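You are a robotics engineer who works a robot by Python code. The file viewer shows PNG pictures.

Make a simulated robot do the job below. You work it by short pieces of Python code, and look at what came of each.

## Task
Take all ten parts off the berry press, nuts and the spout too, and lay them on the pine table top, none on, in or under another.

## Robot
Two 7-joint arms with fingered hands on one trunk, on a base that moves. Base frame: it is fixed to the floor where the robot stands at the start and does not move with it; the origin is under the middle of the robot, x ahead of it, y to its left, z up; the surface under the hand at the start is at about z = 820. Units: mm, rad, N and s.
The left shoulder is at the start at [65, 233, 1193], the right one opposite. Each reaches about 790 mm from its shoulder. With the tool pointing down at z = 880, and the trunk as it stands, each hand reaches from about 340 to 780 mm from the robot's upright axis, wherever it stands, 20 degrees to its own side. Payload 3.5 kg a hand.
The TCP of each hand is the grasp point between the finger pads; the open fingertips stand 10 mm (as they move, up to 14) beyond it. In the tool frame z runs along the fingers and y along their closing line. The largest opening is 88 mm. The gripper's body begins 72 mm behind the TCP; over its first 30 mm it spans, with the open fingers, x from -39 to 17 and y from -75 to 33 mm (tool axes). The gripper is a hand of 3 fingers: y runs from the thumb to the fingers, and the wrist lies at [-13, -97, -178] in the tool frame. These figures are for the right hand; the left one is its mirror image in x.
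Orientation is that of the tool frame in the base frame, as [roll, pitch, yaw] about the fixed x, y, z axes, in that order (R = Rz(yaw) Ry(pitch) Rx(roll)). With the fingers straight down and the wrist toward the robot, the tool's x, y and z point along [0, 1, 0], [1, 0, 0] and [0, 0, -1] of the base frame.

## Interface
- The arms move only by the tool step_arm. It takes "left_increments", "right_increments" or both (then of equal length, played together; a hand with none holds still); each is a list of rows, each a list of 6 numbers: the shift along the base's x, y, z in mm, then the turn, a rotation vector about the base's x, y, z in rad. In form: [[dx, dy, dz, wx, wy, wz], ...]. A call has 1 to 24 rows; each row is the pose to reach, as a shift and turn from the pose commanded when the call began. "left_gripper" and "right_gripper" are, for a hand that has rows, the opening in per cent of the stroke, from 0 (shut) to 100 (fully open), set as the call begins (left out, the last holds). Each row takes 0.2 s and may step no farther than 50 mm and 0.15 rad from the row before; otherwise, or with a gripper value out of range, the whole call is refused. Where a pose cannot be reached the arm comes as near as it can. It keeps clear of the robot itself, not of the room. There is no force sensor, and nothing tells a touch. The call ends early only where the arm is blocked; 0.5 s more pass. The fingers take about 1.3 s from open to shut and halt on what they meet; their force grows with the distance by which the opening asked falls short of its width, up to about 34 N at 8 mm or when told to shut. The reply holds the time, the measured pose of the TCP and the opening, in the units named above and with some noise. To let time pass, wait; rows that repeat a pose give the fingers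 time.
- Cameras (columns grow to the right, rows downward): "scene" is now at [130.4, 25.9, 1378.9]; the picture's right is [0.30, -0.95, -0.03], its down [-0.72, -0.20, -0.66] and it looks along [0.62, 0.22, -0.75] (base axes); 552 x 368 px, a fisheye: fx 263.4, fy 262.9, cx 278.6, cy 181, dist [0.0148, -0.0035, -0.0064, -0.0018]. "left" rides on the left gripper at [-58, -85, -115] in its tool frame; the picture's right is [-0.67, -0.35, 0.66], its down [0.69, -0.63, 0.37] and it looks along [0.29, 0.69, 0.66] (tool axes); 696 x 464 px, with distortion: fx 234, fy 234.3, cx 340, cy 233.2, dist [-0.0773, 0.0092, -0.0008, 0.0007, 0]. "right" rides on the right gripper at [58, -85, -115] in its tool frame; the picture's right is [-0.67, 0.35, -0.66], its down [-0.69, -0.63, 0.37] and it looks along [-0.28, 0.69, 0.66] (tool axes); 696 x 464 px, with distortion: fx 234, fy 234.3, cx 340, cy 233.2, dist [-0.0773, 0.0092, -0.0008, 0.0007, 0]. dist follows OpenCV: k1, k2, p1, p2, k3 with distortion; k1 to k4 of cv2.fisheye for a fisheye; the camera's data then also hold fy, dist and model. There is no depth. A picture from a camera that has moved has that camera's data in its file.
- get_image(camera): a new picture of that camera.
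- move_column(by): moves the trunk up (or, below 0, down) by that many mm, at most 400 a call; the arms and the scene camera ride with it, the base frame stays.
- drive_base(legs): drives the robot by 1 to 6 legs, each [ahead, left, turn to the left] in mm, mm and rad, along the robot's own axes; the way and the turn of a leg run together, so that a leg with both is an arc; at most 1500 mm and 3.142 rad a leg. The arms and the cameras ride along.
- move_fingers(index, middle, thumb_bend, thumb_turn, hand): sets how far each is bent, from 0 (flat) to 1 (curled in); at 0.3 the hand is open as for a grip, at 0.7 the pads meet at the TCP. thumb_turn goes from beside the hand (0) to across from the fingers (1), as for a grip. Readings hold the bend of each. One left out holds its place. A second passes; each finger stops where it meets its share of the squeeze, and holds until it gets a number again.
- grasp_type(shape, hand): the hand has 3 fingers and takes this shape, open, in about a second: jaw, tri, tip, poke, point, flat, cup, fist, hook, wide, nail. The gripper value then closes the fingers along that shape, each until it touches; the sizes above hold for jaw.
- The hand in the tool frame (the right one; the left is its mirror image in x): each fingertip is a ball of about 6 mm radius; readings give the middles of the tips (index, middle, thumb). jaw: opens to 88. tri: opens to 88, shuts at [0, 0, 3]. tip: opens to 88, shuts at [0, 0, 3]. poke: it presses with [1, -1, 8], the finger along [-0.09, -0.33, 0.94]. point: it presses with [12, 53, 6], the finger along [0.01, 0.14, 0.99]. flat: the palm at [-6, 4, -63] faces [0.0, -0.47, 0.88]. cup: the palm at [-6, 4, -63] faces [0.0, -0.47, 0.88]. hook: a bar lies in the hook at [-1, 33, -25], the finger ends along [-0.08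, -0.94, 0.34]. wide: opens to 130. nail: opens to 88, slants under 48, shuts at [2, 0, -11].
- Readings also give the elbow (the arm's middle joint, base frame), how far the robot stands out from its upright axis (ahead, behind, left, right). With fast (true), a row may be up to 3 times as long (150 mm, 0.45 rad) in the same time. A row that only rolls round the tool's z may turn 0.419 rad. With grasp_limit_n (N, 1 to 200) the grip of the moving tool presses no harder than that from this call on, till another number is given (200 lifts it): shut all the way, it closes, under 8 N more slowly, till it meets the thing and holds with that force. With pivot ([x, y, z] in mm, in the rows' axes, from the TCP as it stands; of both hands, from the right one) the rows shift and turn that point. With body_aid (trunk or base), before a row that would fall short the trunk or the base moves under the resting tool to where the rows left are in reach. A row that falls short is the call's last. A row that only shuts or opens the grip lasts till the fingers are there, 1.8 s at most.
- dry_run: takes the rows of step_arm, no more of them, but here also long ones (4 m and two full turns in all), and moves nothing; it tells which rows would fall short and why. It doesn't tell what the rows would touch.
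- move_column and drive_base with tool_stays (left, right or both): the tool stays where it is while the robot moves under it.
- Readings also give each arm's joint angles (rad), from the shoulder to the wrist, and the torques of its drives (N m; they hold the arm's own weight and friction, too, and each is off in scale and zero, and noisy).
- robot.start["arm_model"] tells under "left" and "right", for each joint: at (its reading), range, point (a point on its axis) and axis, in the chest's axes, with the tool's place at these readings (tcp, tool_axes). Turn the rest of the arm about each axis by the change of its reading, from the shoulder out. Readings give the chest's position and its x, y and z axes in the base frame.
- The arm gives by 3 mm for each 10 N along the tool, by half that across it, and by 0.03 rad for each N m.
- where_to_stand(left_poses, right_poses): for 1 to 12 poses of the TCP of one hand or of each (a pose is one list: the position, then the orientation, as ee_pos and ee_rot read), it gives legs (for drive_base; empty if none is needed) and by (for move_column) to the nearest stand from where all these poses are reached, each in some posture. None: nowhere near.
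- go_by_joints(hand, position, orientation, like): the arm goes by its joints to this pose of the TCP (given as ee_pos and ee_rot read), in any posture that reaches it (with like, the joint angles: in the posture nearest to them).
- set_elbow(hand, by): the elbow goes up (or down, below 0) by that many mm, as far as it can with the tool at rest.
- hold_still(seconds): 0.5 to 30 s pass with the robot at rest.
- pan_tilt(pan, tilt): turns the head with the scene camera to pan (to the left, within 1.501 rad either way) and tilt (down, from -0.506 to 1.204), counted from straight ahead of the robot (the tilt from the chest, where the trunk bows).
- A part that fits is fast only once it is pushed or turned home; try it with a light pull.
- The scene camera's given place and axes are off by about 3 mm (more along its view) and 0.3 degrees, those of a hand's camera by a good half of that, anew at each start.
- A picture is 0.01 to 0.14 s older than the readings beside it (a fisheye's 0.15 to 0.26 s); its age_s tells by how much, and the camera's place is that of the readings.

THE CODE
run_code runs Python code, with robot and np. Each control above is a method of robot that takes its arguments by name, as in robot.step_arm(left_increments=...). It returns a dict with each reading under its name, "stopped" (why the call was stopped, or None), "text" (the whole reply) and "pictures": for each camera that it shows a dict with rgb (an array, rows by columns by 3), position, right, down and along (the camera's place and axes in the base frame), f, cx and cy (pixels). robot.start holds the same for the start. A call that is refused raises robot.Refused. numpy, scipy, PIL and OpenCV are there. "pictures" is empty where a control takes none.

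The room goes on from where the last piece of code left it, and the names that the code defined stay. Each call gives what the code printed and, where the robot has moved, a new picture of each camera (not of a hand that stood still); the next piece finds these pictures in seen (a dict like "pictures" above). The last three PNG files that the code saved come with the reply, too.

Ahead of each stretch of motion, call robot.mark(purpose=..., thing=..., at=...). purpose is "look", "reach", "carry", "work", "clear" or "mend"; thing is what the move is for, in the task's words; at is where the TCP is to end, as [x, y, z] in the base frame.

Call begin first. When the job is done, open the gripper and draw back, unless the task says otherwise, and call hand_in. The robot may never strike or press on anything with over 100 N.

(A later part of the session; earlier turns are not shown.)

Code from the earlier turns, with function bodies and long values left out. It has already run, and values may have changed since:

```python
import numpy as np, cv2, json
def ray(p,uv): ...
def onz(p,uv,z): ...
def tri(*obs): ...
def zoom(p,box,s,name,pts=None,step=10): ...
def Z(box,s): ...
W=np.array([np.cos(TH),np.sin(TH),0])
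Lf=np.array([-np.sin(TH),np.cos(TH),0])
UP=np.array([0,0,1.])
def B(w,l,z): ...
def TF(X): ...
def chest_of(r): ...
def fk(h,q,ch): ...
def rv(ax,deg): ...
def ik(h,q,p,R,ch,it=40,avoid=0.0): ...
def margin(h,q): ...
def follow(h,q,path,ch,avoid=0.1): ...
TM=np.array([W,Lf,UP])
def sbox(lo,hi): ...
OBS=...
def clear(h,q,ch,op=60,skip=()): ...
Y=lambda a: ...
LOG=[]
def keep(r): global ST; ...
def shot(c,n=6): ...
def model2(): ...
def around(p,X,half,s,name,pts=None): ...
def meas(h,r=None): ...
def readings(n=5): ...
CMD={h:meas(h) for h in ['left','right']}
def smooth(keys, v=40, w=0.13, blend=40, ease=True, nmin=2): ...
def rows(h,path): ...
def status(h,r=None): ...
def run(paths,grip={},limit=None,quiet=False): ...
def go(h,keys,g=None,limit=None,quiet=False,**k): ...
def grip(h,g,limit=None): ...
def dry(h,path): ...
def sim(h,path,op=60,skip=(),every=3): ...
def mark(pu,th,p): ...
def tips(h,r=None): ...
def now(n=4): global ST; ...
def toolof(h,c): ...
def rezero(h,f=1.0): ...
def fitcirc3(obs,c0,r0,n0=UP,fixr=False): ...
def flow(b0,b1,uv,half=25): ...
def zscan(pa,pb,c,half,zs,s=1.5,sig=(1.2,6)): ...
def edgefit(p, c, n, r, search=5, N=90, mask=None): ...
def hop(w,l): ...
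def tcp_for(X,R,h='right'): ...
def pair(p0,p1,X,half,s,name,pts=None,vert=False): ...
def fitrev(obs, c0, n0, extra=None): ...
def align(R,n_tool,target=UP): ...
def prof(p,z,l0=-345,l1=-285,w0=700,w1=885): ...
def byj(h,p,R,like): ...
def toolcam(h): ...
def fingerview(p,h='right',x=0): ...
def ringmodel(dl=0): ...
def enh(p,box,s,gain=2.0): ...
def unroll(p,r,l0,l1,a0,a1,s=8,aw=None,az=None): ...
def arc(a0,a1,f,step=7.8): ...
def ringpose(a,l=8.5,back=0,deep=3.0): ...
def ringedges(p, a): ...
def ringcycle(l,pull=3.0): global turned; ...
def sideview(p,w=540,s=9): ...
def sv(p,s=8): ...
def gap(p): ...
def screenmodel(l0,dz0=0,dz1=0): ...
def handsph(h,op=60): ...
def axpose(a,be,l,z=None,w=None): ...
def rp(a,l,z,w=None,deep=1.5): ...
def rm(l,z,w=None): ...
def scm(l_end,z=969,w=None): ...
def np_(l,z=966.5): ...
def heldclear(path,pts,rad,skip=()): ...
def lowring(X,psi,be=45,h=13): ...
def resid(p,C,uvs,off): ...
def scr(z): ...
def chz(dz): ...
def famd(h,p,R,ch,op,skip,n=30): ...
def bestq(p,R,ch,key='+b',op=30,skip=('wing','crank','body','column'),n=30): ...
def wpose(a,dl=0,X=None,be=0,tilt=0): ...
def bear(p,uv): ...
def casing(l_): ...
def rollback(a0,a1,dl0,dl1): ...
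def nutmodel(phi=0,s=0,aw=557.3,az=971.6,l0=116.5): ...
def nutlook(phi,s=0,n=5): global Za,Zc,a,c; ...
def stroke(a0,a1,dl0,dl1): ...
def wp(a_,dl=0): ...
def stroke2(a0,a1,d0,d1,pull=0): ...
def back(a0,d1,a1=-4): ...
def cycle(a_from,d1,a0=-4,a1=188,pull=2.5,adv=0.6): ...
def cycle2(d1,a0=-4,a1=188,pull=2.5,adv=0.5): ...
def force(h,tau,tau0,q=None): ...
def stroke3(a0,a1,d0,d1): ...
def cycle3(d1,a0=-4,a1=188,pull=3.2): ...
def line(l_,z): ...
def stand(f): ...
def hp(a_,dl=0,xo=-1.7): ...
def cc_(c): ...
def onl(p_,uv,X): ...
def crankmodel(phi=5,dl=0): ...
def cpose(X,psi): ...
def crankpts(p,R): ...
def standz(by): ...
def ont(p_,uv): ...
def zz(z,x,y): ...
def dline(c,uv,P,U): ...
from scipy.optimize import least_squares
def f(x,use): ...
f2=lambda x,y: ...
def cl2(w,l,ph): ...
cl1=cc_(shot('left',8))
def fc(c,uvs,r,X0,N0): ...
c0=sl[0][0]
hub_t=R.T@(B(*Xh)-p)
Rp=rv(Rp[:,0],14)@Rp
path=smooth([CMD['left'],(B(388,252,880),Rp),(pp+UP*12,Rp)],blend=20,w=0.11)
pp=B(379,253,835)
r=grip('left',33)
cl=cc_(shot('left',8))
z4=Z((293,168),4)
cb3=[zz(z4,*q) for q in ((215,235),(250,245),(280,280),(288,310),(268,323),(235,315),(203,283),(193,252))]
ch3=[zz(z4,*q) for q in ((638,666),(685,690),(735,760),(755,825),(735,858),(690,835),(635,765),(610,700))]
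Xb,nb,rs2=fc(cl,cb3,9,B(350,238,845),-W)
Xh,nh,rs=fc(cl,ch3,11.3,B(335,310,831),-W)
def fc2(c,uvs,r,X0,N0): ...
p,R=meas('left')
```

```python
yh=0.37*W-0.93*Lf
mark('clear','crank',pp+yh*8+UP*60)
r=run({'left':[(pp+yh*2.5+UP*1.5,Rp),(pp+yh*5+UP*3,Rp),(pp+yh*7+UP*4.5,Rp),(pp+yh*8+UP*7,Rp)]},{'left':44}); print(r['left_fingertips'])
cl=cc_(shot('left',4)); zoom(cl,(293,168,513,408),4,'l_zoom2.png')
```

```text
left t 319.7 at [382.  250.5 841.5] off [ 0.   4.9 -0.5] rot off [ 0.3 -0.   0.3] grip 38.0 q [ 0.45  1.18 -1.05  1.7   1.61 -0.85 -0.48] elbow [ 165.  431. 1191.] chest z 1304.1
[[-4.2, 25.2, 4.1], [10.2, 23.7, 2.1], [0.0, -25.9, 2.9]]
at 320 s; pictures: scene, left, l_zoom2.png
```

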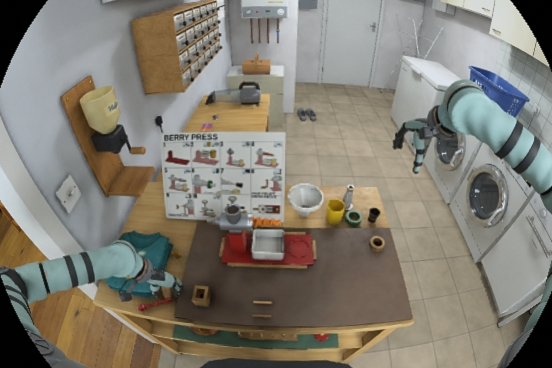

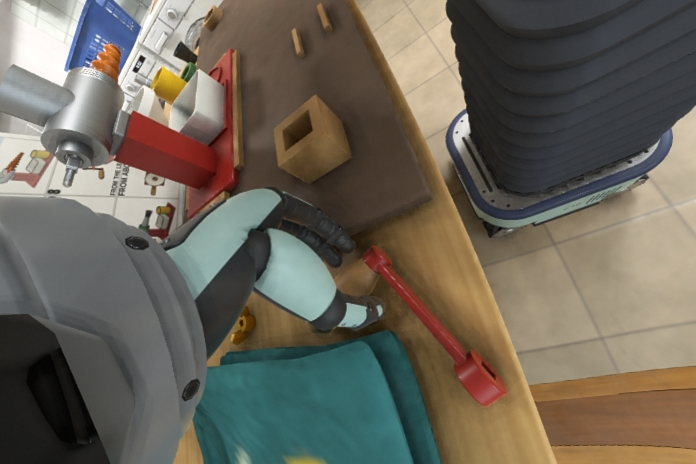

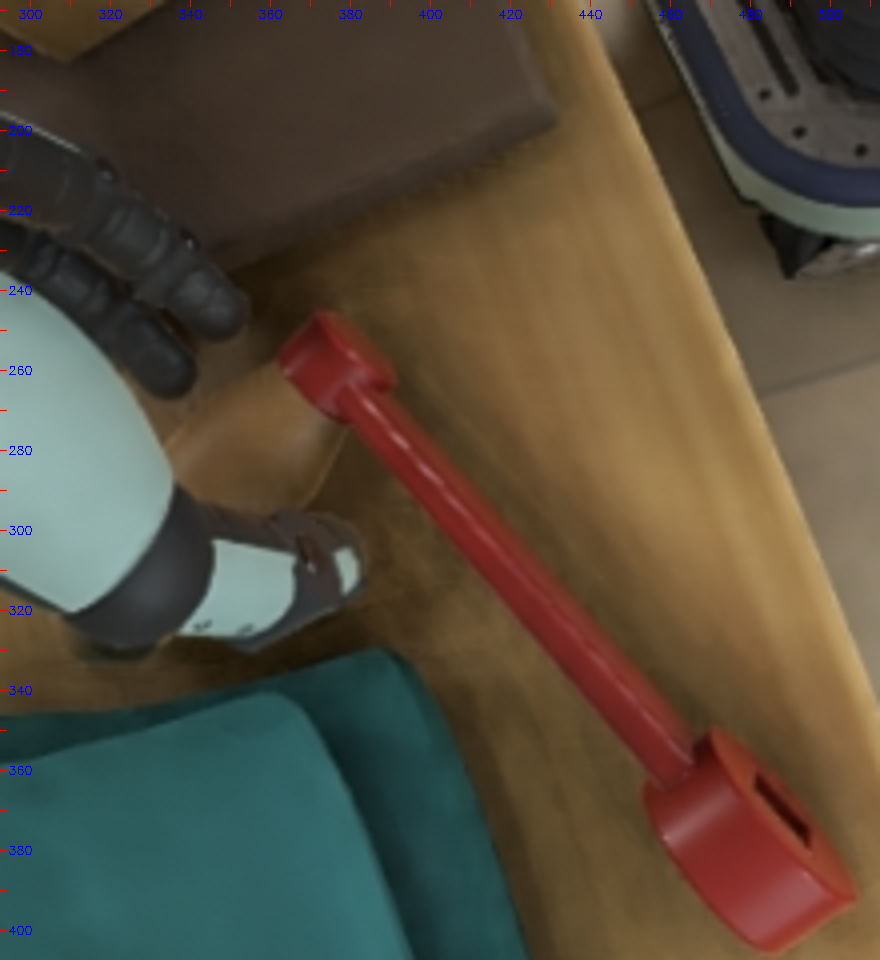

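```python
print({k:v for k,v in ST.items() if k not in('pictures','text')})
for k in ('sheet','grinder','ghandle','wall','body','auger','tray','column','switch'):
    f_=OBS[k]; print(k,[ (np.round(c.cell_contents,1).tolist() if isinstance(c.cell_contents,(np.ndarray,float,int)) else type(c.cell_contents)) for c in (f_.__closure__ or [])])
import collections
print(sorted(set((round(l['chest position'][2]),tuple(np.round(l['chest position'][:2])),tuple(np.round([v for k,v in l.items() if k.startswith('chest') and 'x' in k][0],2).ravel()[:3])) for l in LOG[::12])))
```

```text
{'stopped': None, 'time': 319.7, 'left_ee_pos': [301.1, 343.5, 841.5], 'left_ee_rot': [-2.893, -0.002, 0.66], 'left_grip_width': 38.0, 'left_shape': 'jaw', 'left_bend': [0.53, 0.55, 0.53, 1.0], 'left_fingertips': [[-4.2, 25.2, 4.1], [10.2, 23.7, 2.1], [0.0, -25.9, 2.9]], 'left_joint angles': [0.452, 1.175, -1.047, 1.705, 1.607, -0.848, -0.48], 'left_joint torques': [11.52, 3.31, 4.07, 3.64, 0.79, 1.32, 0.03], 'left_elbow': [43.6, 459.1, 1190.8], 'right_ee_pos': [626.9, -179.2, 1206.4], 'right_ee_rot': [-3.141, 0.005, 2.016], 'right_grip_width': 72.6, 'right_shape': 'wide', 'right_bend': [0.37, 0.37, 0.38, 0.98], 'right_fingertips': [[4.1, 41.8, 3.2], [-8.7, 42.8, 4.2], [0.4, -42.7, 2.5]], 'right_joint angles': [1.169, 1.29, -0.869, 1.84, 1.684, -1.452, 1.084], 'right_joint torques': [11.05, 6.08, 6.55, 0.29, -0.22, 0.24, -0.03], 'right_elbow': [386.8, -467.3, 1331.4], "left joints allow a turn about the tool's z of": [3.84, -3.142], 'trunk travel left (down, up)': [-379.0, 76.0], 'robot x, y, heading': [51.8, -56.4, 0.268], 'stands out': [584.0, 255.0, 569.0, 548.0], 'chest position': [31.1, -62.5, 1304.1], 'chest axes': [[0.9644, 0.2637, -0.0181], [-0.2638, 0.9646, -0.0016], [0.0171, 0.0063, 0.9998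]], 'head pan, tilt': [0.028, 0.719]}
sheet []
grinder []
ghandle [[712.0, 390.0, 1125.0], [685.0, 320.0, 1090.0]]
wall [[2000.0, 700.0, 2500.0], [372.0, 503.0, 0.0]]
body []
auger [85.0, [562.0, 10.0, 972.5], 1.0, 17, 9, [0.0, -1.0, 0.0]]
tray [[600.0, 11.0, 888.0], [520.0, -77.0, 843.0]]
column [[581.0, 77.0, 944.0], [539.0, 35.0, 833.0]]
switch [[555.0, 510.0, 1150.0], [470.0, 485.0, 1050.0]]
[(1040, (np.float64(110.0), np.float64(-42.0)), (np.float64(0.93), np.float64(0.25), np.float64(-0.28))), (1042, (np.float64(109.0), np.float64(-43.0)), (np.float64(0.93), np.float64(0.25), np.float64(-0.28))), (1043, (np.float64(109.0), np.float64(-44.0)), (np.float64(0.93), np.float64(0.25), np.float64(-0.28))), (1043, (np.float64(109.0), np.float64(-43.0)), (np.float64(0.93), np.float64(0.25), np.float64(-0.28))), (1044, (np.float64(109.0), np.float64(-44.0)), (np.float64(0.93), np.float64(0.25), np.float64(-0.28))), (1172, (np.float64(93.0), np.float64(-37.0)), (np.float64(0.96), np.float64(0.26), np.float64(-0.12))), (1173, (np.float64(91.0), np.float64(-37.0)), (np.float64(0.96), np.float64(0.26), np.float64(-0.11))), (1173, (np.float64(91.0), np.float64(-36.0)), (np.float64(0.96), np.float64(0.26), np.float64(-0.11))), (1173, (np.float64(92.0), np.float64(-37.0)), (np.float64(0.96), np.float64(0.26), np.float64(-0.11))), (1175, (np.float64(89.0), np.float64(-37.0)), (np.float64(0.96), np.float64(0.26), np.float64(-0.11))), (1175, (np.float64(90.0), np.float64(-36.0)), (np.float64(0.96), np.float64(0.26), np.float64(-0.11))), (1175, (np.float64(92.0), np.float64(-37.0)), (np.float64(0.96), np.float64(0.26), np.float64(-0.11))), (1304, (np.float64(31.0), np.float64(-62.0)), (np.float64(0.96), np.float64(0.26), np.float64(-0.02)))]
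at 320 s; pictures: none, as the robot has not moved
```

```python
L1=[l for l in LOG if abs(l['chest position'][2]-1173)<2][-1]; print(L1['robot x, y, heading'],L1['chest position'],L1['chest axes'])
bx=np.array(ST['robot x, y, heading'][:2])-np.array(L1['robot x, y, heading'][:2])
chL=(chest_of(L1)[0]+np.r_[bx,0],chest_of(L1)[1]); print(TF(chL[0]))
OBS['crank']=lambda P:np.minimum(sbox((340,232,815),(425,272,846))(P),sbox((320,232,815),(358,335,843))(P))
for P in ([680,300,825],[690,300,860],[700,300,900],[700,335,900],[700,350,900],[720,300,960],[640,375,970]): print(P,OBS['sheet'](np.array([P],float)).round(1),OBS['grinder'](np.array([P],float)).round(1))
qs=np.array([0.3,0.8,-0.6,1.6,0.4,-1.0,1.4])
best=[]
for yaw in (-10,0,10,20):
  for tl in (0,-6,6):
    for w in (620,626,632,638,644):
      for l in (335,342):
        Rp=Y(yaw); Rp=rv(Rp[:,0],tl)@Rp; pp=B(w,l,832)
        q,e=ik('left',qs,pp,Rp,chL); c1=clear('left',q,chL,50,('table','auger'))[0]
        q2,e2=ik('left',q,pp+UP*110-W*10,Rp,chL); c2=clear('left',q2,chL,50,('table','auger'))[0]
        a=TM@Rp[:,0]; tip=np.array([w,l,0])-57*a; end=np.array([w,l,0])+143*a; fl=np.array([w,l,0])+98*a
        best.append((min(c1[0],c2[0]),yaw,tl,w,l,c1,c2,tip[:2].round(),end[:2].round(),round(fl[0]-19-586),round(e,3)))
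best.sort(key=lambda x:-x[0])
for b in best[:14]: print(b)
```

```text
[86.2, -38.0, 0.266] [91.0, -37.1, 1172.4] [[0.9583, 0.2621, -0.1142], [-0.2638, 0.9646, 0.0001], [0.1102, 0.03, 0.9935]]
[  39.7  -68.6 1172.4]
[680, 300, 825] [3.4] [154.8]
[690, 300, 860] [-1.4] [124.9]
[700, 300, 900] [11.3] [95.]
[700, 335, 900] [11.3] [72.2]
[700, 350, 900] [13.9] [65.8]
[720, 300, 960] [26.2] [72.]
[640, 375, 970] [104.7] [-3.]
(1, 20, 6, 626, 335, (1, 'sheet', 1), (1, 'grinder', 8), array([645., 281.]), array([577., 469.]), -13, np.float64(0.0))
(-1, -10, 6, 626, 335, (-1, 'sheet', 6), (25, 'grinder', 24), array([616., 279.]), array([651., 476.]), 38, np.float64(0.0))
(-1, -10, 6, 626, 342, (-1, 'sheet', 6), (19, 'grinder', 24), array([616., 286.]), array([651., 483.]), 38, np.float64(0.0))
(-1, 0, 6, 626, 335, (-1, 'shirt', 11), (18, 'grinder', 8), array([626., 278.]), array([626., 478.]), 21, np.float64(0.0))
(-1, 0, 6, 626, 342, (-1, 'shirt', 11), (11, 'grinder', 8), array([626., 285.]), array([626., 485.]), 21, np.float64(0.0))
(-1, 10, 6, 626, 335, (-1, 'sheet', 1), (9, 'grinder', 8), array([636., 279.]), array([601., 476.]), 4, np.float64(0.0))
(-1, 10, 6, 626, 342, (-1, 'shirt', 11), (2, 'grinder', 8), array([636., 286.]), array([601., 483.]), 4, np.float64(0.0))
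(-1, 20, 0, 626, 335, (-1, 'shirt', 11), (3, 'grinder', 8), array([645., 281.]), array([577., 469.]), -13, np.float64(0.0))
(-1, 20, 0, 632, 335, (-1, 'sheet', 1), (3, 'grinder', 8), array([651., 281.]), array([583., 469.]), -7, np.float64(0.0))
(-1, 20, -6, 632, 335, (-1, 'shirt', 12), (5, 'grinder', 7), array([651., 281.]), array([583., 469.]), -7, np.float64(0.0))
(-2, -10, 0, 626, 335, (-2, 'shirt', 11), (26, 'grinder', 24), array([616., 279.]), array([651., 476.]), 38, np.float64(0.0))
(-2, -10, 0, 626, 342, (-2, 'shirt', 11), (19, 'grinder', 8), array([616., 286.]), array([651., 483.]), 38, np.float64(0.0))
(-2, -10, -6, 632, 335, (-2, 'shirt', 12), (26, 'grinder', 24), array([622., 279.]), array([657., 476.]), 44, np.float64(0.0))
(-2, -10, -6, 632, 342, (-2, 'shirt', 12), (20, 'grinder', 7), array([622., 286.]), array([657., 483.]), 44, np.float64(0.0))
at 320 s; pictures: none, as the robot has not moved
```

```python
za=around(cl1,B(680,342,830),(45,45),10,'a.png')
zb=around(c0,B(720,342,900),(90,90),5,'b.png')
cs=shot('scene',12); zs=around(cs,B(640,370,830),(55,40),10,'s_zoom.png',[B(680,342,819.5),B(680,200,819.5),B(586,289,830),B(586,480,830),B(654,217,833),B(700,497,819.5),B(600,497,819.5)])
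```

```text
a.png box (219, 126, 309, 216) scale 10
b.png box (138, 94, 318, 274) scale 5
s_zoom.png box (100, 184, 210, 264) scale 10
at 320 s; pictures: a.png, b.png, s_zoom.png
```

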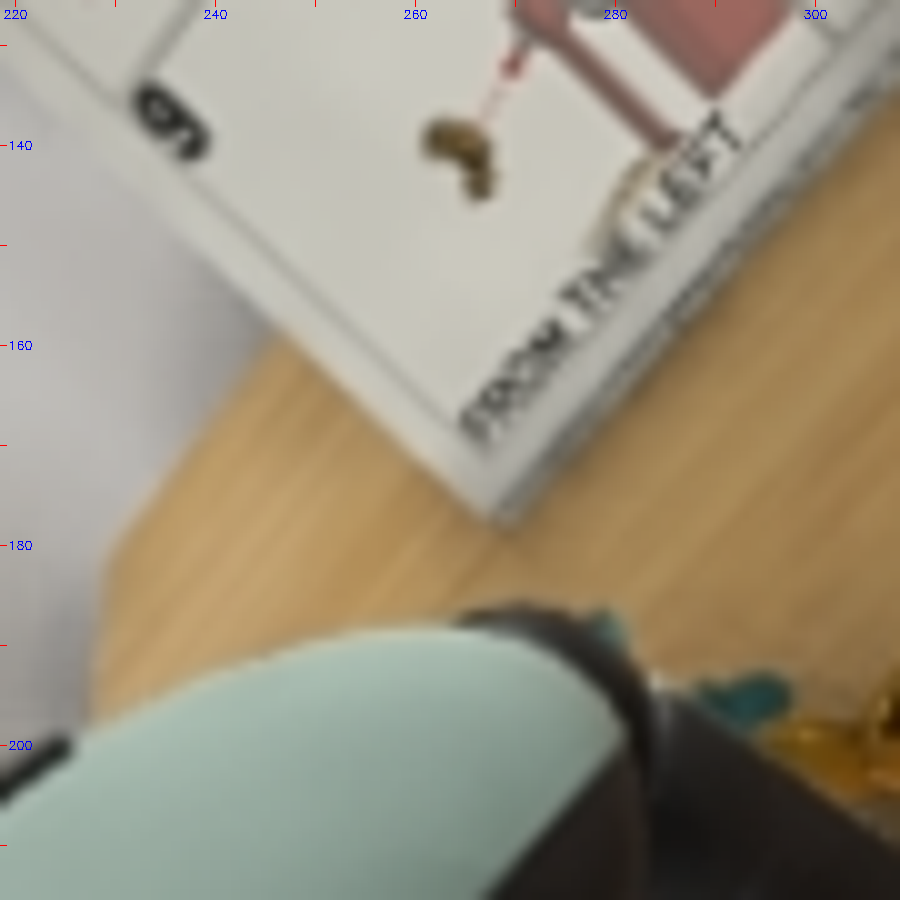

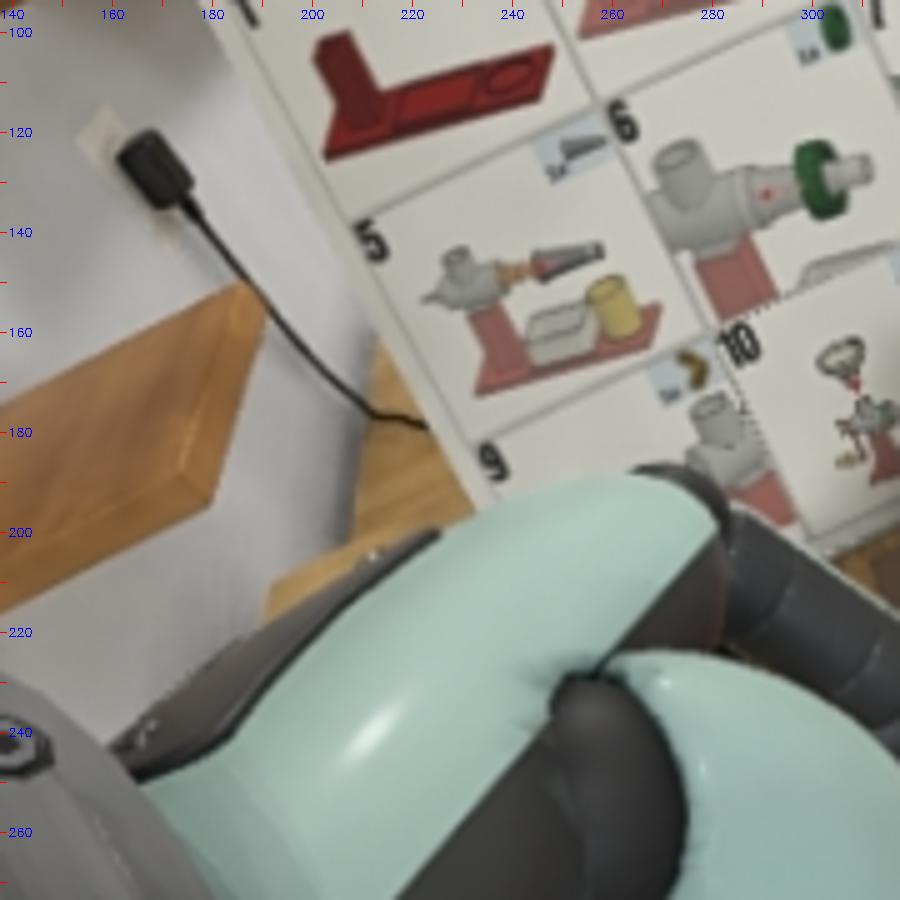

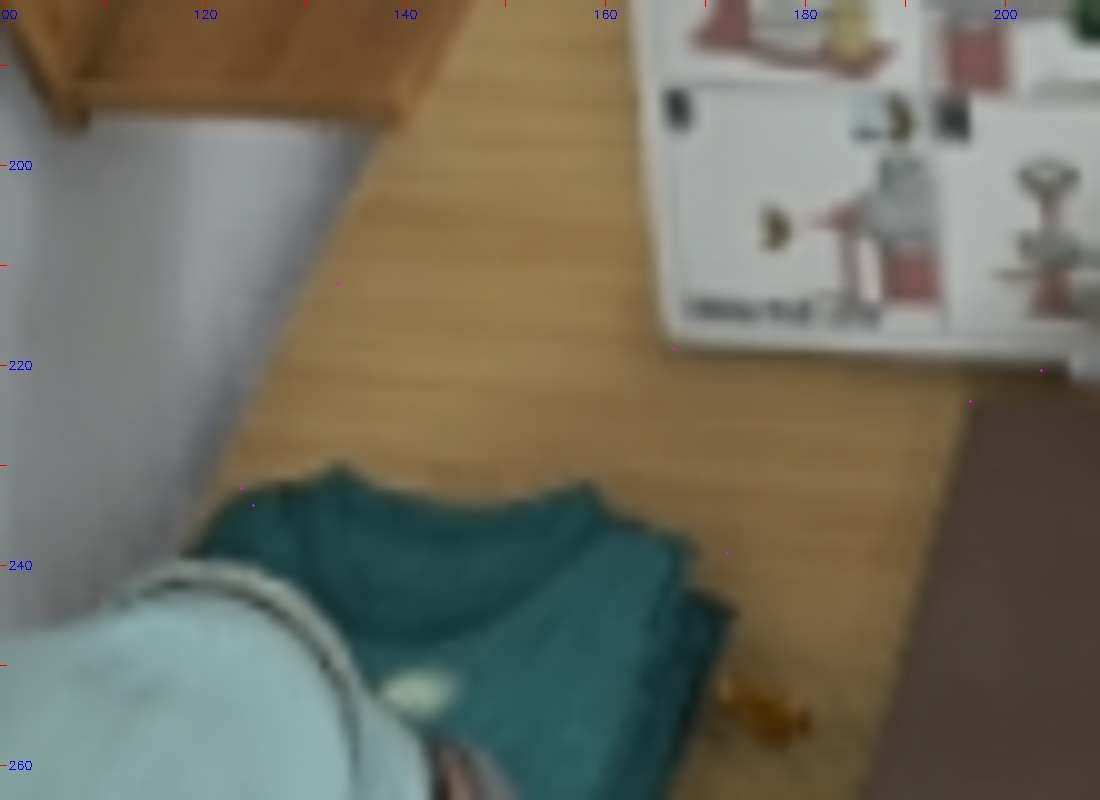

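```python
zt=Z((0,0),2)
X,e=tri((cl1,zz(za,490,520)),(cs,zz(zs,668,342))); print('sheet low corner',TF(X),e, TF(onz(cs,zz(zs,668,350),822)),TF(onz(cl1,zz(za,495,525),822)))
X,e=tri((cl1,zz(za,172,122)),(cs,zz(zs,678,110))); print('fig 9',TF(X),e)
X,e=tri((c0,zz(zb,493,463)),(cs,zz(zs,678,110))); print('fig 9',TF(X),e)
X,e=tri((cl1,zz(za,470,160)),(cs,zz(zs,776,228))); print('nut fig',TF(X),e)
for z in (835,845,852): print(z,[tuple(TF(onz(cs,zz(zs,*q),z))[:2].round().tolist()) for q in ((738,610),(690,543),(590,482),(470,510),(340,465),(245,490))])
print('table left edge',[tuple(TF(onz(cs,zz(zs,*q),819.5))[:2].round().tolist()) for q in ((205,495),(280,330),(380,140))])
print('shelf corner',[TF(onz(cs,zz(zs,400,125),z)) for z in (950,962,975)])
```

```text
sheet low corner [685.7 350.2 815.2] [1.2, 0.6] [677.1 342.4 822. ] [666.8 343.1 822. ]
fig 9 [729.8 336.3 891.9] [1.1, 0.6]
fig 9 [739.2 339.4 882. ] [0.5, 0.2]
nut fig [712.4 303.2 851.4] [0.9, 0.4]
835 [(561.0, 276.0), (585.0, 300.0), (607.0, 346.0), (590.0, 387.0), (604.0, 447.0), (589.0, 482.0)]
845 [(554.0, 271.0), (579.0, 295.0), (600.0, 340.0), (584.0, 381.0), (597.0, 440.0), (582.0, 474.0)]
852 [(550.0, 267.0), (574.0, 291.0), (595.0, 335.0), (579.0, 376.0), (592.0, 434.0), (577.0, 469.0)]
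table left edge [(595.0, 511.0), (674.0, 513.0), (776.0, 510.0)]
shelf corner [array([661.8, 397.6, 950. ]), array([650.4, 387.8, 962. ]), array([638.1, 377.2, 975. ])]
at 320 s; pictures: none, as the robot has not moved
```

```python
X,e=tri((c0,zz(zb,212,505)),(cs,zz(zs,398,126))); print('shelf low corner',TF(X),e)
X,e=tri((c0,zz(zb,185,470)),(cs,zz(zs,385,88))); print('shelf top corner',TF(X),e)
zc=around(cs,B(850,342,1060),(30,30),12,'a.png'); zd=around(c0,B(850,342,1060),(40,40),10,'b.png')
```

```text
shelf low corner [659.5 395.2 951.7] [1.0, 0.4]
shelf top corner [665.3 397.3 963.3] [1.6, 0.6]
a.png box (134, 105, 194, 165) scale 12
b.png box (140, 43, 220, 123) scale 10
at 320 s; pictures: a.png, b.png
```

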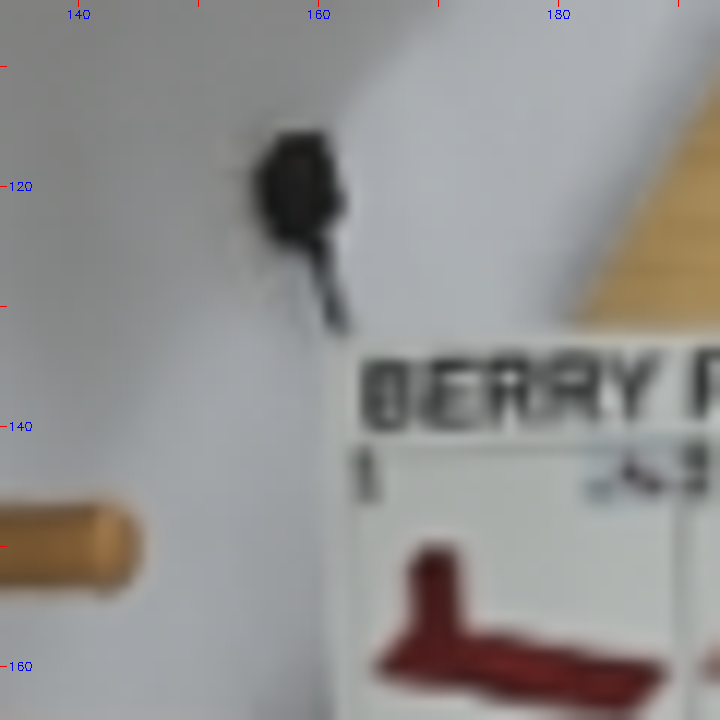

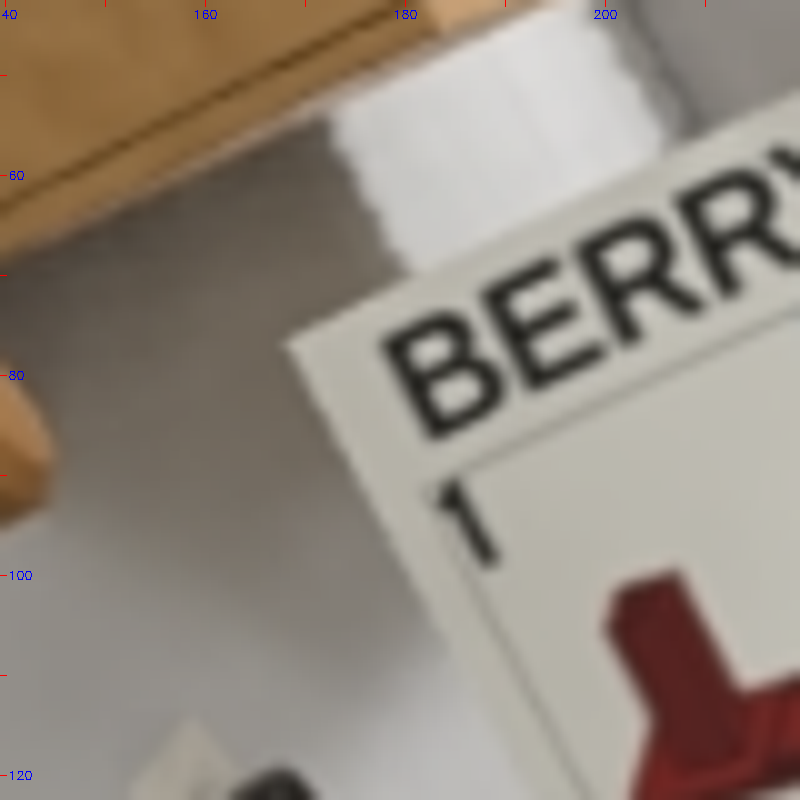

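```python
X,e=tri((c0,zz(zd,285,345)),(cs,zz(zc,322,336))); print('sheet top corner',TF(X),e)
Xt=TF(X); d_=np.array([Xt[0]-678,0,Xt[2]-821]); Ls=np.linalg.norm(d_); d_/=Ls; n_=np.array([-d_[2],0,d_[0]]); print(Ls,np.degrees(np.arctan2(d_[0],d_[2])))
_sb=sbox((0,-77,-8),(Ls,344,0))
OBS['sheet']=lambda P:_sb(np.c_[(P-[676,0,821])@d_,P[:,1],(P-[676,0,821])@n_])
_g1=sbox((652,390,950),(790,520,968)); _g2=sbox((650,400,1060),(790,520,1300)); _g3=sbox((648,490,945),(790,520,1300))
OBS['grinder']=lambda P:np.minimum(np.minimum(_g1(P),_g2(P)),_g3(P))
_s1=sbox((361,289,815),(585,505,853)); _s2=sbox((560,330,815),(599,352,850)); _s3=sbox((560,428,815),(597,450,850))
OBS['shirt']=lambda P:np.minimum(np.minimum(_s1(P),_s2(P)),_s3(P))
best=[]
for yaw in (-15,-8,0,8):
  for tl in (0,6):
    for w in (632,638,644,650):
      for l in (340,346,352):
        Rp=Y(yaw); Rp=rv(Rp[:,0],tl)@Rp; pp=B(w,l,832)
        q,e=ik('left',qs,pp,Rp,chL); c1=clear('left',q,chL,46,('table','auger'))[0]
        q2,e2=ik('left',q,pp+UP*90-W*8-Lf*8,Rp,chL); c2=clear('left',q2,chL,46,('table','auger'))[0]
        a=TM@Rp[:,0]; tip=np.array([w,l,0])-57*a; end=np.array([w,l,0])+143*a; fl=np.array([w,l,0])+98*a
        best.append((min(c1[0],c2[0]),yaw,tl,w,l,c1,c2,tip[:2].round(),end[:2].round(),round(fl[0]-19-597),round(e,3)))
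best.sort(key=lambda x:-x[0])
for b in best[:14]: print(b)
```

```text
sheet top corner [ 846.7  352.8 1076.8] [0.2, 0.1]
306.42018536643434 33.40483564321978
(3, -15, 0, 638, 352, (3, 'shirt', 11), (31, 'grinder', 23), array([623., 297.]), array([675., 490.]), 47, np.float64(0.0))
(3, 8, 0, 644, 352, (3, 'sheet', 0), (20, 'grinder', 8), array([652., 296.]), array([624., 494.]), 14, np.float64(0.0))
(2, -15, 0, 644, 352, (2, 'sheet', 6), (29, 'grinder', 18), array([629., 297.]), array([681., 490.]), 53, np.float64(0.0))
(2, -15, 6, 638, 352, (2, 'sheet', 7), (25, 'grinder', 18), array([623., 297.]), array([675., 490.]), 47, np.float64(0.0))
(2, 8, 6, 644, 352, (2, 'sheet', 1), (20, 'grinder', 8), array([652., 296.]), array([624., 494.]), 14, np.float64(0.0))
(1, -15, 6, 638, 340, (1, 'sheet', 6), (32, 'grinder', 18), array([623., 285.]), array([675., 478.]), 47, np.float64(0.0))
(1, -15, 6, 638, 346, (1, 'sheet', 6), (28, 'grinder', 18), array([623., 291.]), array([675., 484.]), 47, np.float64(0.0))
(1, -8, 0, 644, 346, (1, 'sheet', 1), (34, 'grinder', 23), array([636., 290.]), array([664., 488.]), 42, np.float64(0.0))
(1, -8, 0, 644, 352, (1, 'sheet', 1), (29, 'grinder', 23), array([636., 296.]), array([664., 494.]), 42, np.float64(0.0))
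(1, -8, 6, 638, 352, (1, 'shirt', 11), (29, 'grinder', 18), array([630., 296.]), array([658., 494.]), 36, np.float64(0.0))
(1, 8, 0, 650, 352, (1, 'sheet', 0), (20, 'grinder', 8), array([658., 296.]), array([630., 494.]), 20, np.float64(0.0))
(1, 8, 6, 650, 352, (1, 'sheet', 0), (20, 'grinder', 8), array([658., 296.]), array([630., 494.]), 20, np.float64(0.0))
(0, -15, 0, 632, 352, (0, 'shirt', 11), (33, 'grinder', 23), array([617., 297.]), array([669., 490.]), 41, np.float64(0.0))
(0, -15, 0, 638, 346, (0, 'shirt', 11), (36, 'grinder', 23), array([623., 291.]), array([675., 484.]), 47, np.float64(0.0))
at 320 s; pictures: none, as the robot has not moved
```

```python
ch=chest_of(ST); p0,R0=CMD['left']
pa=B(557,-13,1150)
keys=[(p0+UP*22-yh*2,R0),(p0+UP*70+W*5,R0),(B(470,130,1075),Y(-25)),(pa,Y(0))]
path=smooth([CMD['left']]+keys,blend=40)
Q=sim('left',path,50,skip=('table',),every=2)
Ql,E=follow('left',Q[-1],[(pa-UP*130,Y(0))],chL); print(Ql.round(2),E)
pgA=B(557.3,-13,953.6)
p_=smooth([(pa-UP*130,Y(0)),(pgA,Y(0))])+smooth([(pgA,Y(0)),(pgA-Lf*140,Y(0))])+smooth([(pgA-Lf*140,Y(0)),(B(468,-140,950),Y(0)),(B(468,120,950),Y(0)),(B(560,320,940),Y(-8)),(B(632,345,910),Y(-12)),(B(638,351,832),Y(-12))])
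Q2,E=follow('left',Ql[-1],p_,chL)
for i in range(0,len(p_),3): print(TF(p_[i][0]).round(),Q2[i].round(2),'m%.2f'%margin('left',Q2[i]).min(),round(E[i],3),TF(fk('left',Q2[i],chL)[2][3]).round(),clear('left',Q2[i],chL,40,('auger',))[:2])
```

```text
[382. 247. 862.] [ 0.47  1.21 -1.04  1.75  1.63 -0.88 -0.45] m0.76  [ 166.  434. 1202.] [(4, 'crank', 5), (12, 'mat', 0)]
[398. 230. 933.] [ 0.56  1.32 -1.    1.92  1.65 -0.93 -0.2 ] m0.59  [ 169.  444. 1240.] [(60, 'sq', 0), (75, 'crank', 5)]
[425. 193. 986.] [ 0.64  1.33 -0.96  2.04  1.49 -0.95  0.27] m0.47  [ 181.  442. 1253.] [(92, 'wing', 7), (94, 'body', 7)]
[ 452.  156. 1039.] [ 0.74  1.28 -0.91  2.13  1.35 -1.09  0.77] m0.38  [ 203.  433. 1257.] [(84, 'body', 2), (89, 'wing', 5)]
[ 483.  109. 1086.] [ 0.91  1.14 -0.92  2.14  1.31 -1.37  1.24] m0.38  [ 250.  403. 1256.] [(71, 'body', 0), (90, 'wall', 36)]
[ 520.   48. 1118.] [ 1.13  0.91 -1.    1.99  1.36 -1.66  1.59] m0.53  [ 312.  340. 1263.] [(88, 'body', 5), (106, 'wall', 36)]
[ 551.   -4. 1145.] [ 1.31  0.71 -1.06  1.78  1.43 -1.83  1.81] m0.73  [ 350.  276. 1284.] [(121, 'body', 5), (147, 'auger', 5)]
[ 557.  -13. 1150.] [ 1.33  0.68 -1.07  1.74  1.45 -1.85  1.85] m0.78  [ 355.  264. 1288.] [(129, 'body', 5), (154, 'auger', 5)]
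least (4, 'crank', 5)
[[ 1.41  0.73 -1.05  1.86  1.5  -1.94  1.96]] [2.45133665e-08]
[ 557.  -13. 1007.] [ 1.39  0.73 -1.06  1.86  1.46 -1.92  1.95] m0.65 0.0 [ 379.  272. 1145.] [(21, 'body', 5), (65, 'column', 5)]
[557. -13. 954.] [ 1.29  0.69 -1.1   1.84  1.3  -1.83  1.93] m0.67 0.0 [ 373.  273. 1112.] [(16, 'body', 22), (33, 'column', 5)]
[557. -91. 954.] [ 1.38  0.46 -1.15  1.66  1.3  -1.88  2.01] m0.85 0.0 [ 391.  200. 1114.] [(56, 'tray', 5), (81, 'hopper', 0)]
[ 557. -153.  954.] [ 1.45  0.27 -1.17  1.46  1.29 -1.87  2.01] m0.68 0.0 [ 393.  139. 1118.] [(76, 'hopper', 5), (85, 'tray', 5)]
[ 470. -126.  950.] [ 1.41  0.38 -1.24  1.87  1.45 -2.15  2.41] m0.59 0.0 [ 393.  173. 1113.] [(69, 'tray', 5), (92, 'base', 0)]
[468. -10. 950.] [ 1.28  0.75 -1.18  2.18  1.4  -2.06  2.29] m0.33 0.0 [ 366.  290. 1114.] [(26, 'body', 7), (46, 'column', 6)]
[469. 106. 950.] [ 1.08  1.15 -1.04  2.33  1.29 -1.76  1.96] m0.18 0.0 [ 291.  394. 1132.] [(19, 'body', 2), (33, 'wing', 7)]
[511. 213. 945.] [ 0.9   1.43 -0.91  2.15  1.25 -1.25  1.39] m0.37 0.0 [ 223.  442. 1163.] [(65, 'wing', 3), (89, 'wall', 26)]
[562. 316. 938.] [ 0.86  1.49 -0.9   1.77  1.49 -0.91  0.74] m0.75 0.0 [ 208.  449. 1172.] [(54, 'wall', 27), (74, 'grinder', 8)]
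[635. 348. 870.] [ 0.91  1.18 -0.92  1.23  1.65 -0.84  0.22] m1.20 0.0 [ 264.  410. 1111.] [(7, 'grinder', 15), (14, 'shirt', 10)]
at 320 s; pictures: none, as the robot has not moved
```

```python
mark('clear','crank',p0+UP*50)
go('left',[(p0+UP*20-yh*3,R0),(p0+UP*50-yh*3,R0)],v=22,quiet=True)
ck=cc_(shot('left',4))
mark('reach','auger',pgA)
r=go('left',[(B(470,130,1075),Y(-25)),(pa,Y(0))],g=68,blend=60)
cA0=cc_(shot('left',4))
r=keep(robot.move_column(by=-130)); print(r['text'][:300])
for h in ('left','right'): CMD[h]=meas(h); status(h)
print(ST['chest position'],ST['robot x, y, heading'])
cA1=cc_(shot('left',8)); zA=around(cA1,B(557,-20,972),(110,100),5,'a.png',[B(557.3,l,971.6) for l in (9,-13,-70)])
zoom(ck,(290,190,530,430),4,'b.png')
```

```text
left t 324.6 at [ 556.2  -13.8 1148.6] off [-0.8 -0.8 -1.4] rot off [-0.1 -0.1  0. ] grip 59.0 q [ 1.34  0.69 -1.07  1.76  1.45 -1.85  1.87] elbow [ 357.  268. 1292.] chest z 1303.6
time: 326.8
left_ee_pos: [539.6, 136.3, 1021.7]
left_ee_rot: [3.14, 0.0, 1.842]
left_grip_width: 59.0
left_shape: jaw
left_bend: [0.43, 0.43, 0.43, 0.99]
left_fingertips: [[-4.4, 36.1, 2.8], [9.6, 35.7, 2.5], [-0.2, -36.2, 3.1]]
left_joint angles: [1.527, 0.799, -1.18, 1.901, 1.529, -1.834, 1.997]
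l
left t 326.8 at [ 556.4  -13.  1021.7] off [0. 0. 0.] rot off [0. 0. 0.] grip 59.0 q [ 1.53  0.8  -1.18  1.9   1.53 -1.83  2.  ] elbow [ 381.  277. 1189.] chest z 1170.5
right t 326.8 at [ 554.8 -342.5 1076.8] off [0. 0. 0.] rot off [0. 0. 0.] grip 72.6 q [ 1.24  1.42 -0.84  1.98  1.72 -1.45  1.15] elbow [ 252. -567. 1211.] chest z 1170.5
[62.8, -56.1, 1170.5] [51.9, -56.4, 0.268]
a.png box (286, 181, 506, 381) scale 5
at 327 s; pictures: scene, right, left, a.png, b.png
```

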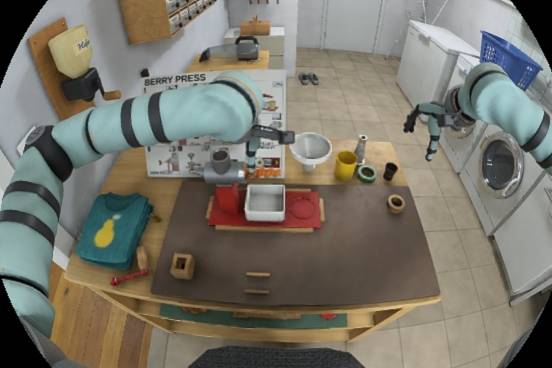

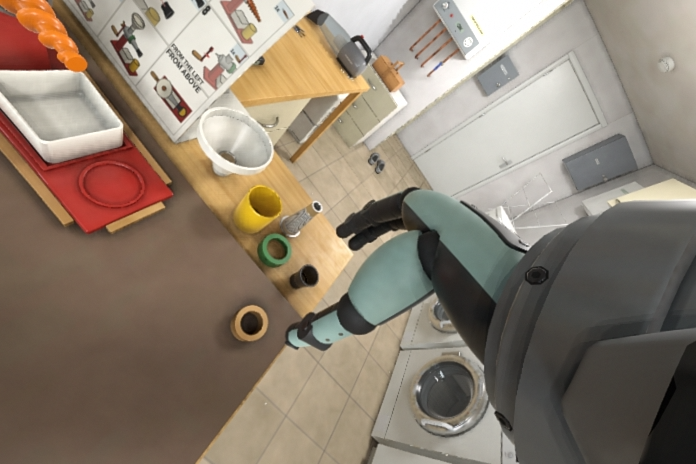

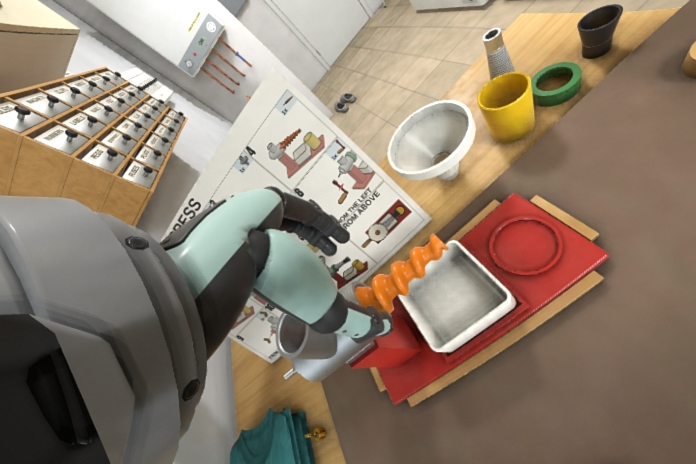

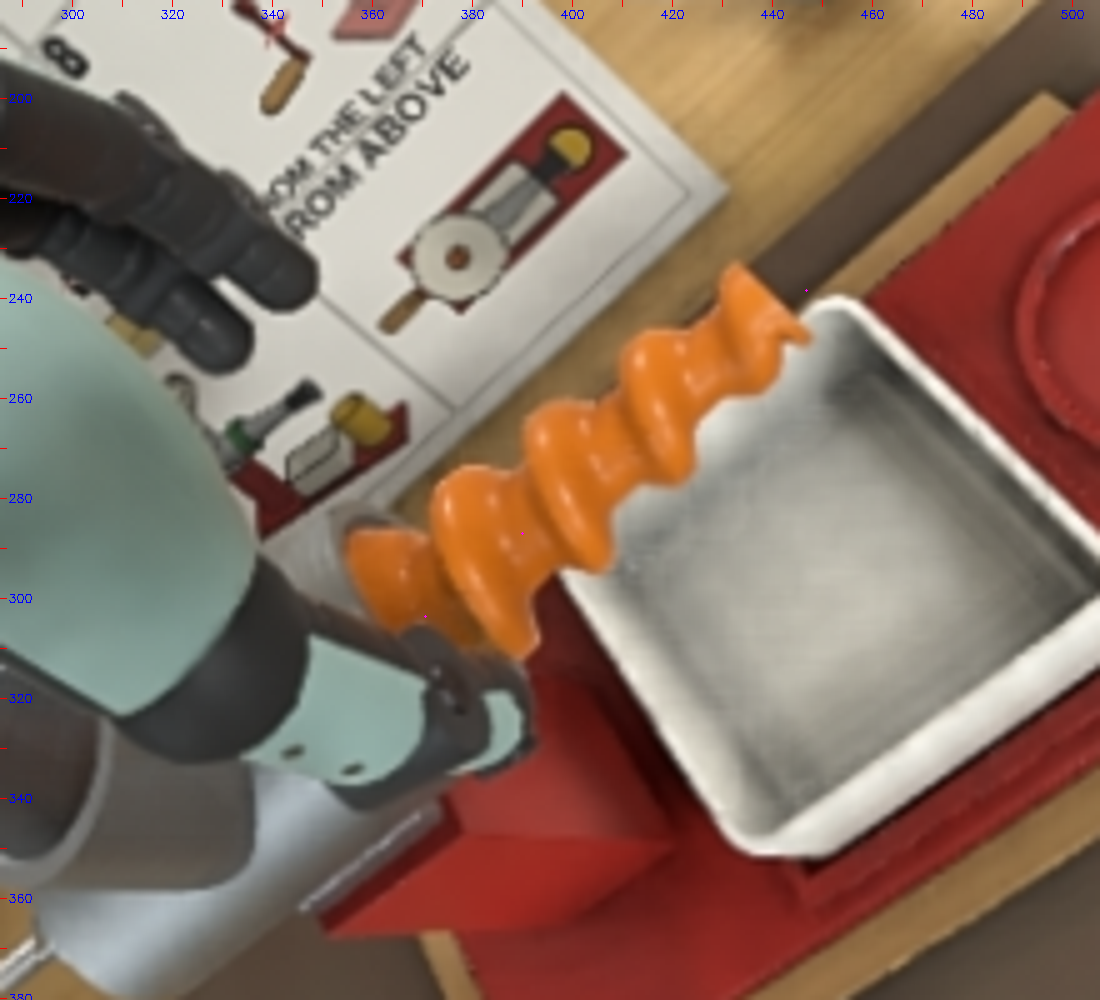

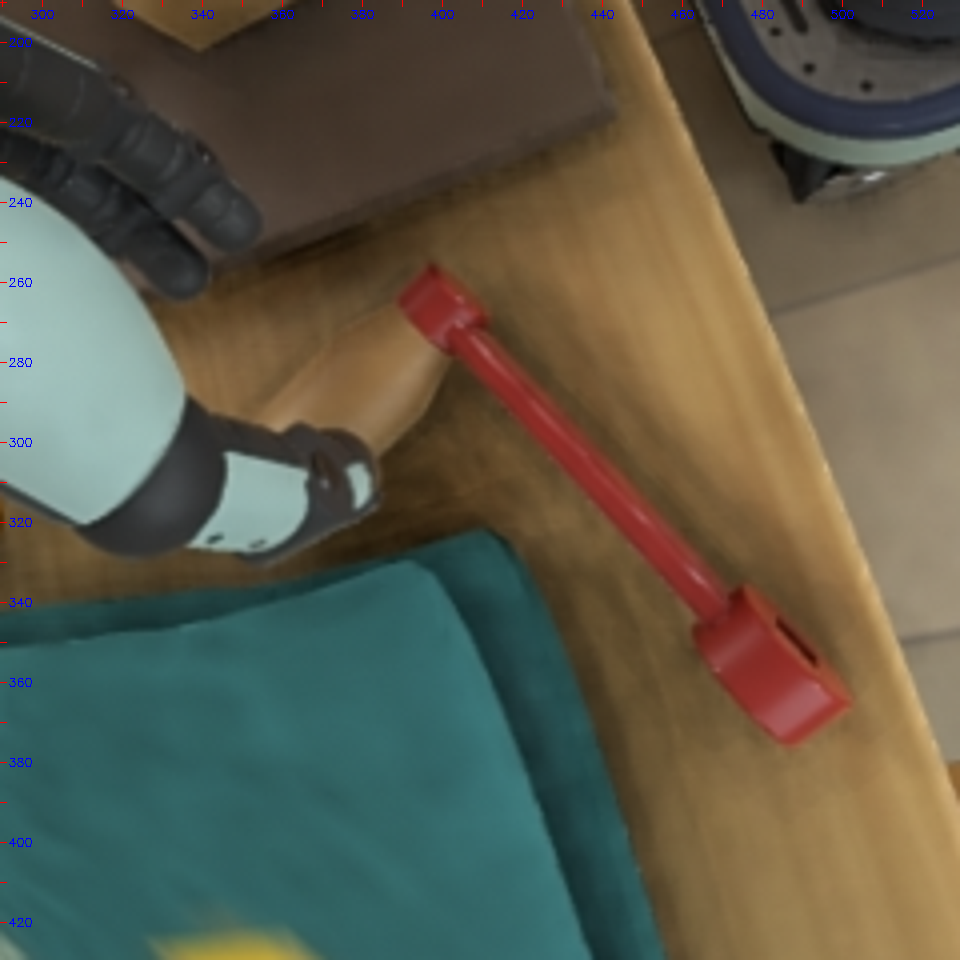

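```python
cR=shot('right',8); zR=around(cR,B(557,-45,972),(55,50),9,'b.png',[B(557.3,l,971.6) for l in (9,-13,-63)])
far=[(350,530),(465,467),(560,403),(655,332),(735,263)]; near=[(530,655),(600,572),(683,485),(755,395),(808,343)]
fg=[(432,540),(520,470),(612,398),(700,335)]; ng=[(540,585),(618,510),(700,425),(780,350)]
for nm,pp_ in (('far crest',far),('near crest',near),('far groove',fg),('near groove',ng)):
    out=[]
    for q in pp_:
        d=TM@ray(cA1,zz(zA,*q)); o=TF(cA1['position']); 
        # closest approach to the axis line
        a=np.array([557.3,0,971.6]); t=-((o-a)[[0,2]]@d[[0,2]])/(d[[0,2]]@d[[0,2]]); P=o+t*d
        out.append((round(float(P[1]),1),round(float(np.linalg.norm((P-a)[[0,2]])),1),round(float(np.degrees(np.arctan2(P[2]-a[2],P[0]-a[0]))))))
    print(nm,out)
```

```text
b.png box (0, 0, 105, 93) scale 9
far crest [(9.1, 18.4, 33), (-13.2, 13.7, 32), (-31.7, 11.3, 31), (-49.9, 9.8, 31), (-65.5, 9.6, 31)]
near crest [(-1.3, 15.0, -157), (-18.8, 11.9, -156), (-37.4, 9.8, -155), (-54.3, 6.6, -154), (-65.0, 5.8, -154)]
far groove [(-0.6, 8.4, 30), (-19.6, 7.7, 30), (-38.2, 6.7, 30), (-54.5, 5.1, 29)]
near groove [(-9.8, 7.7, -155), (-27.2, 6.5, -154), (-45.3, 4.8, -154), (-61.4, 4.0, -154)]
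at 327 s; pictures: b.png
```

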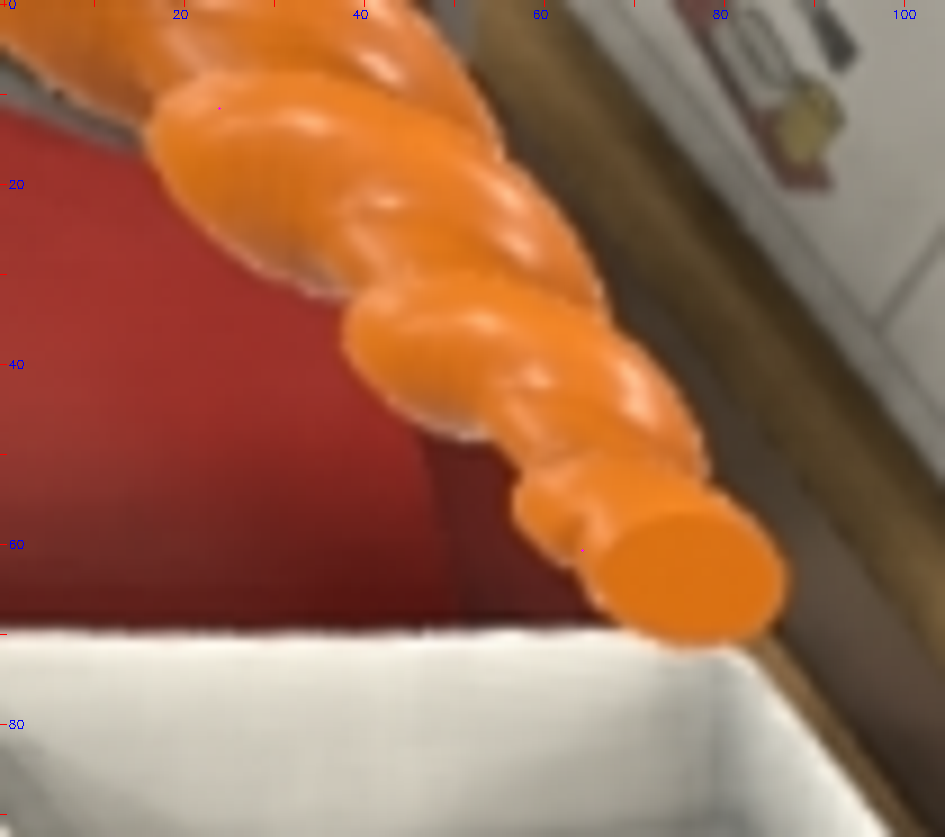

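```python
pn=B(558,-14,972.5)
mark('reach','auger',pn)
go('left',[(pn,Y(0))],g=52,v=25)
cA2=cc_(shot('left',3))
r=grip('left',0,8); print(r['left_fingertips'])
cA3=cc_(shot('left',3)); zA=around(cA3,B(557,-20,972),(100,90),5,'a.png')
```

```text
left t 327.9 at [558.5 -13.5 971.3] off [ 0.5  0.5 -1.2] rot off [ 0. -0.  0.] grip 44.9 q [ 1.43  0.76 -1.22  1.88  1.38 -1.77  1.99] elbow [ 382.  277. 1156.] chest z 1170.5
left t 329.6 at [558.4 -13.9 971. ] off [ 0.4  0.1 -1.5] rot off [-0.  -0.  -0.1] grip 24.6 q [ 1.43  0.76 -1.22  1.88  1.38 -1.77  1.99] elbow [ 383.  278. 1156.] chest z 1170.5
[[-5.6, 17.4, 3.0], [8.7, 18.2, 2.9], [-0.3, -17.6, 1.9]]
a.png box (255, 177, 455, 357) scale 5
at 330 s; pictures: scene, left, a.png
```

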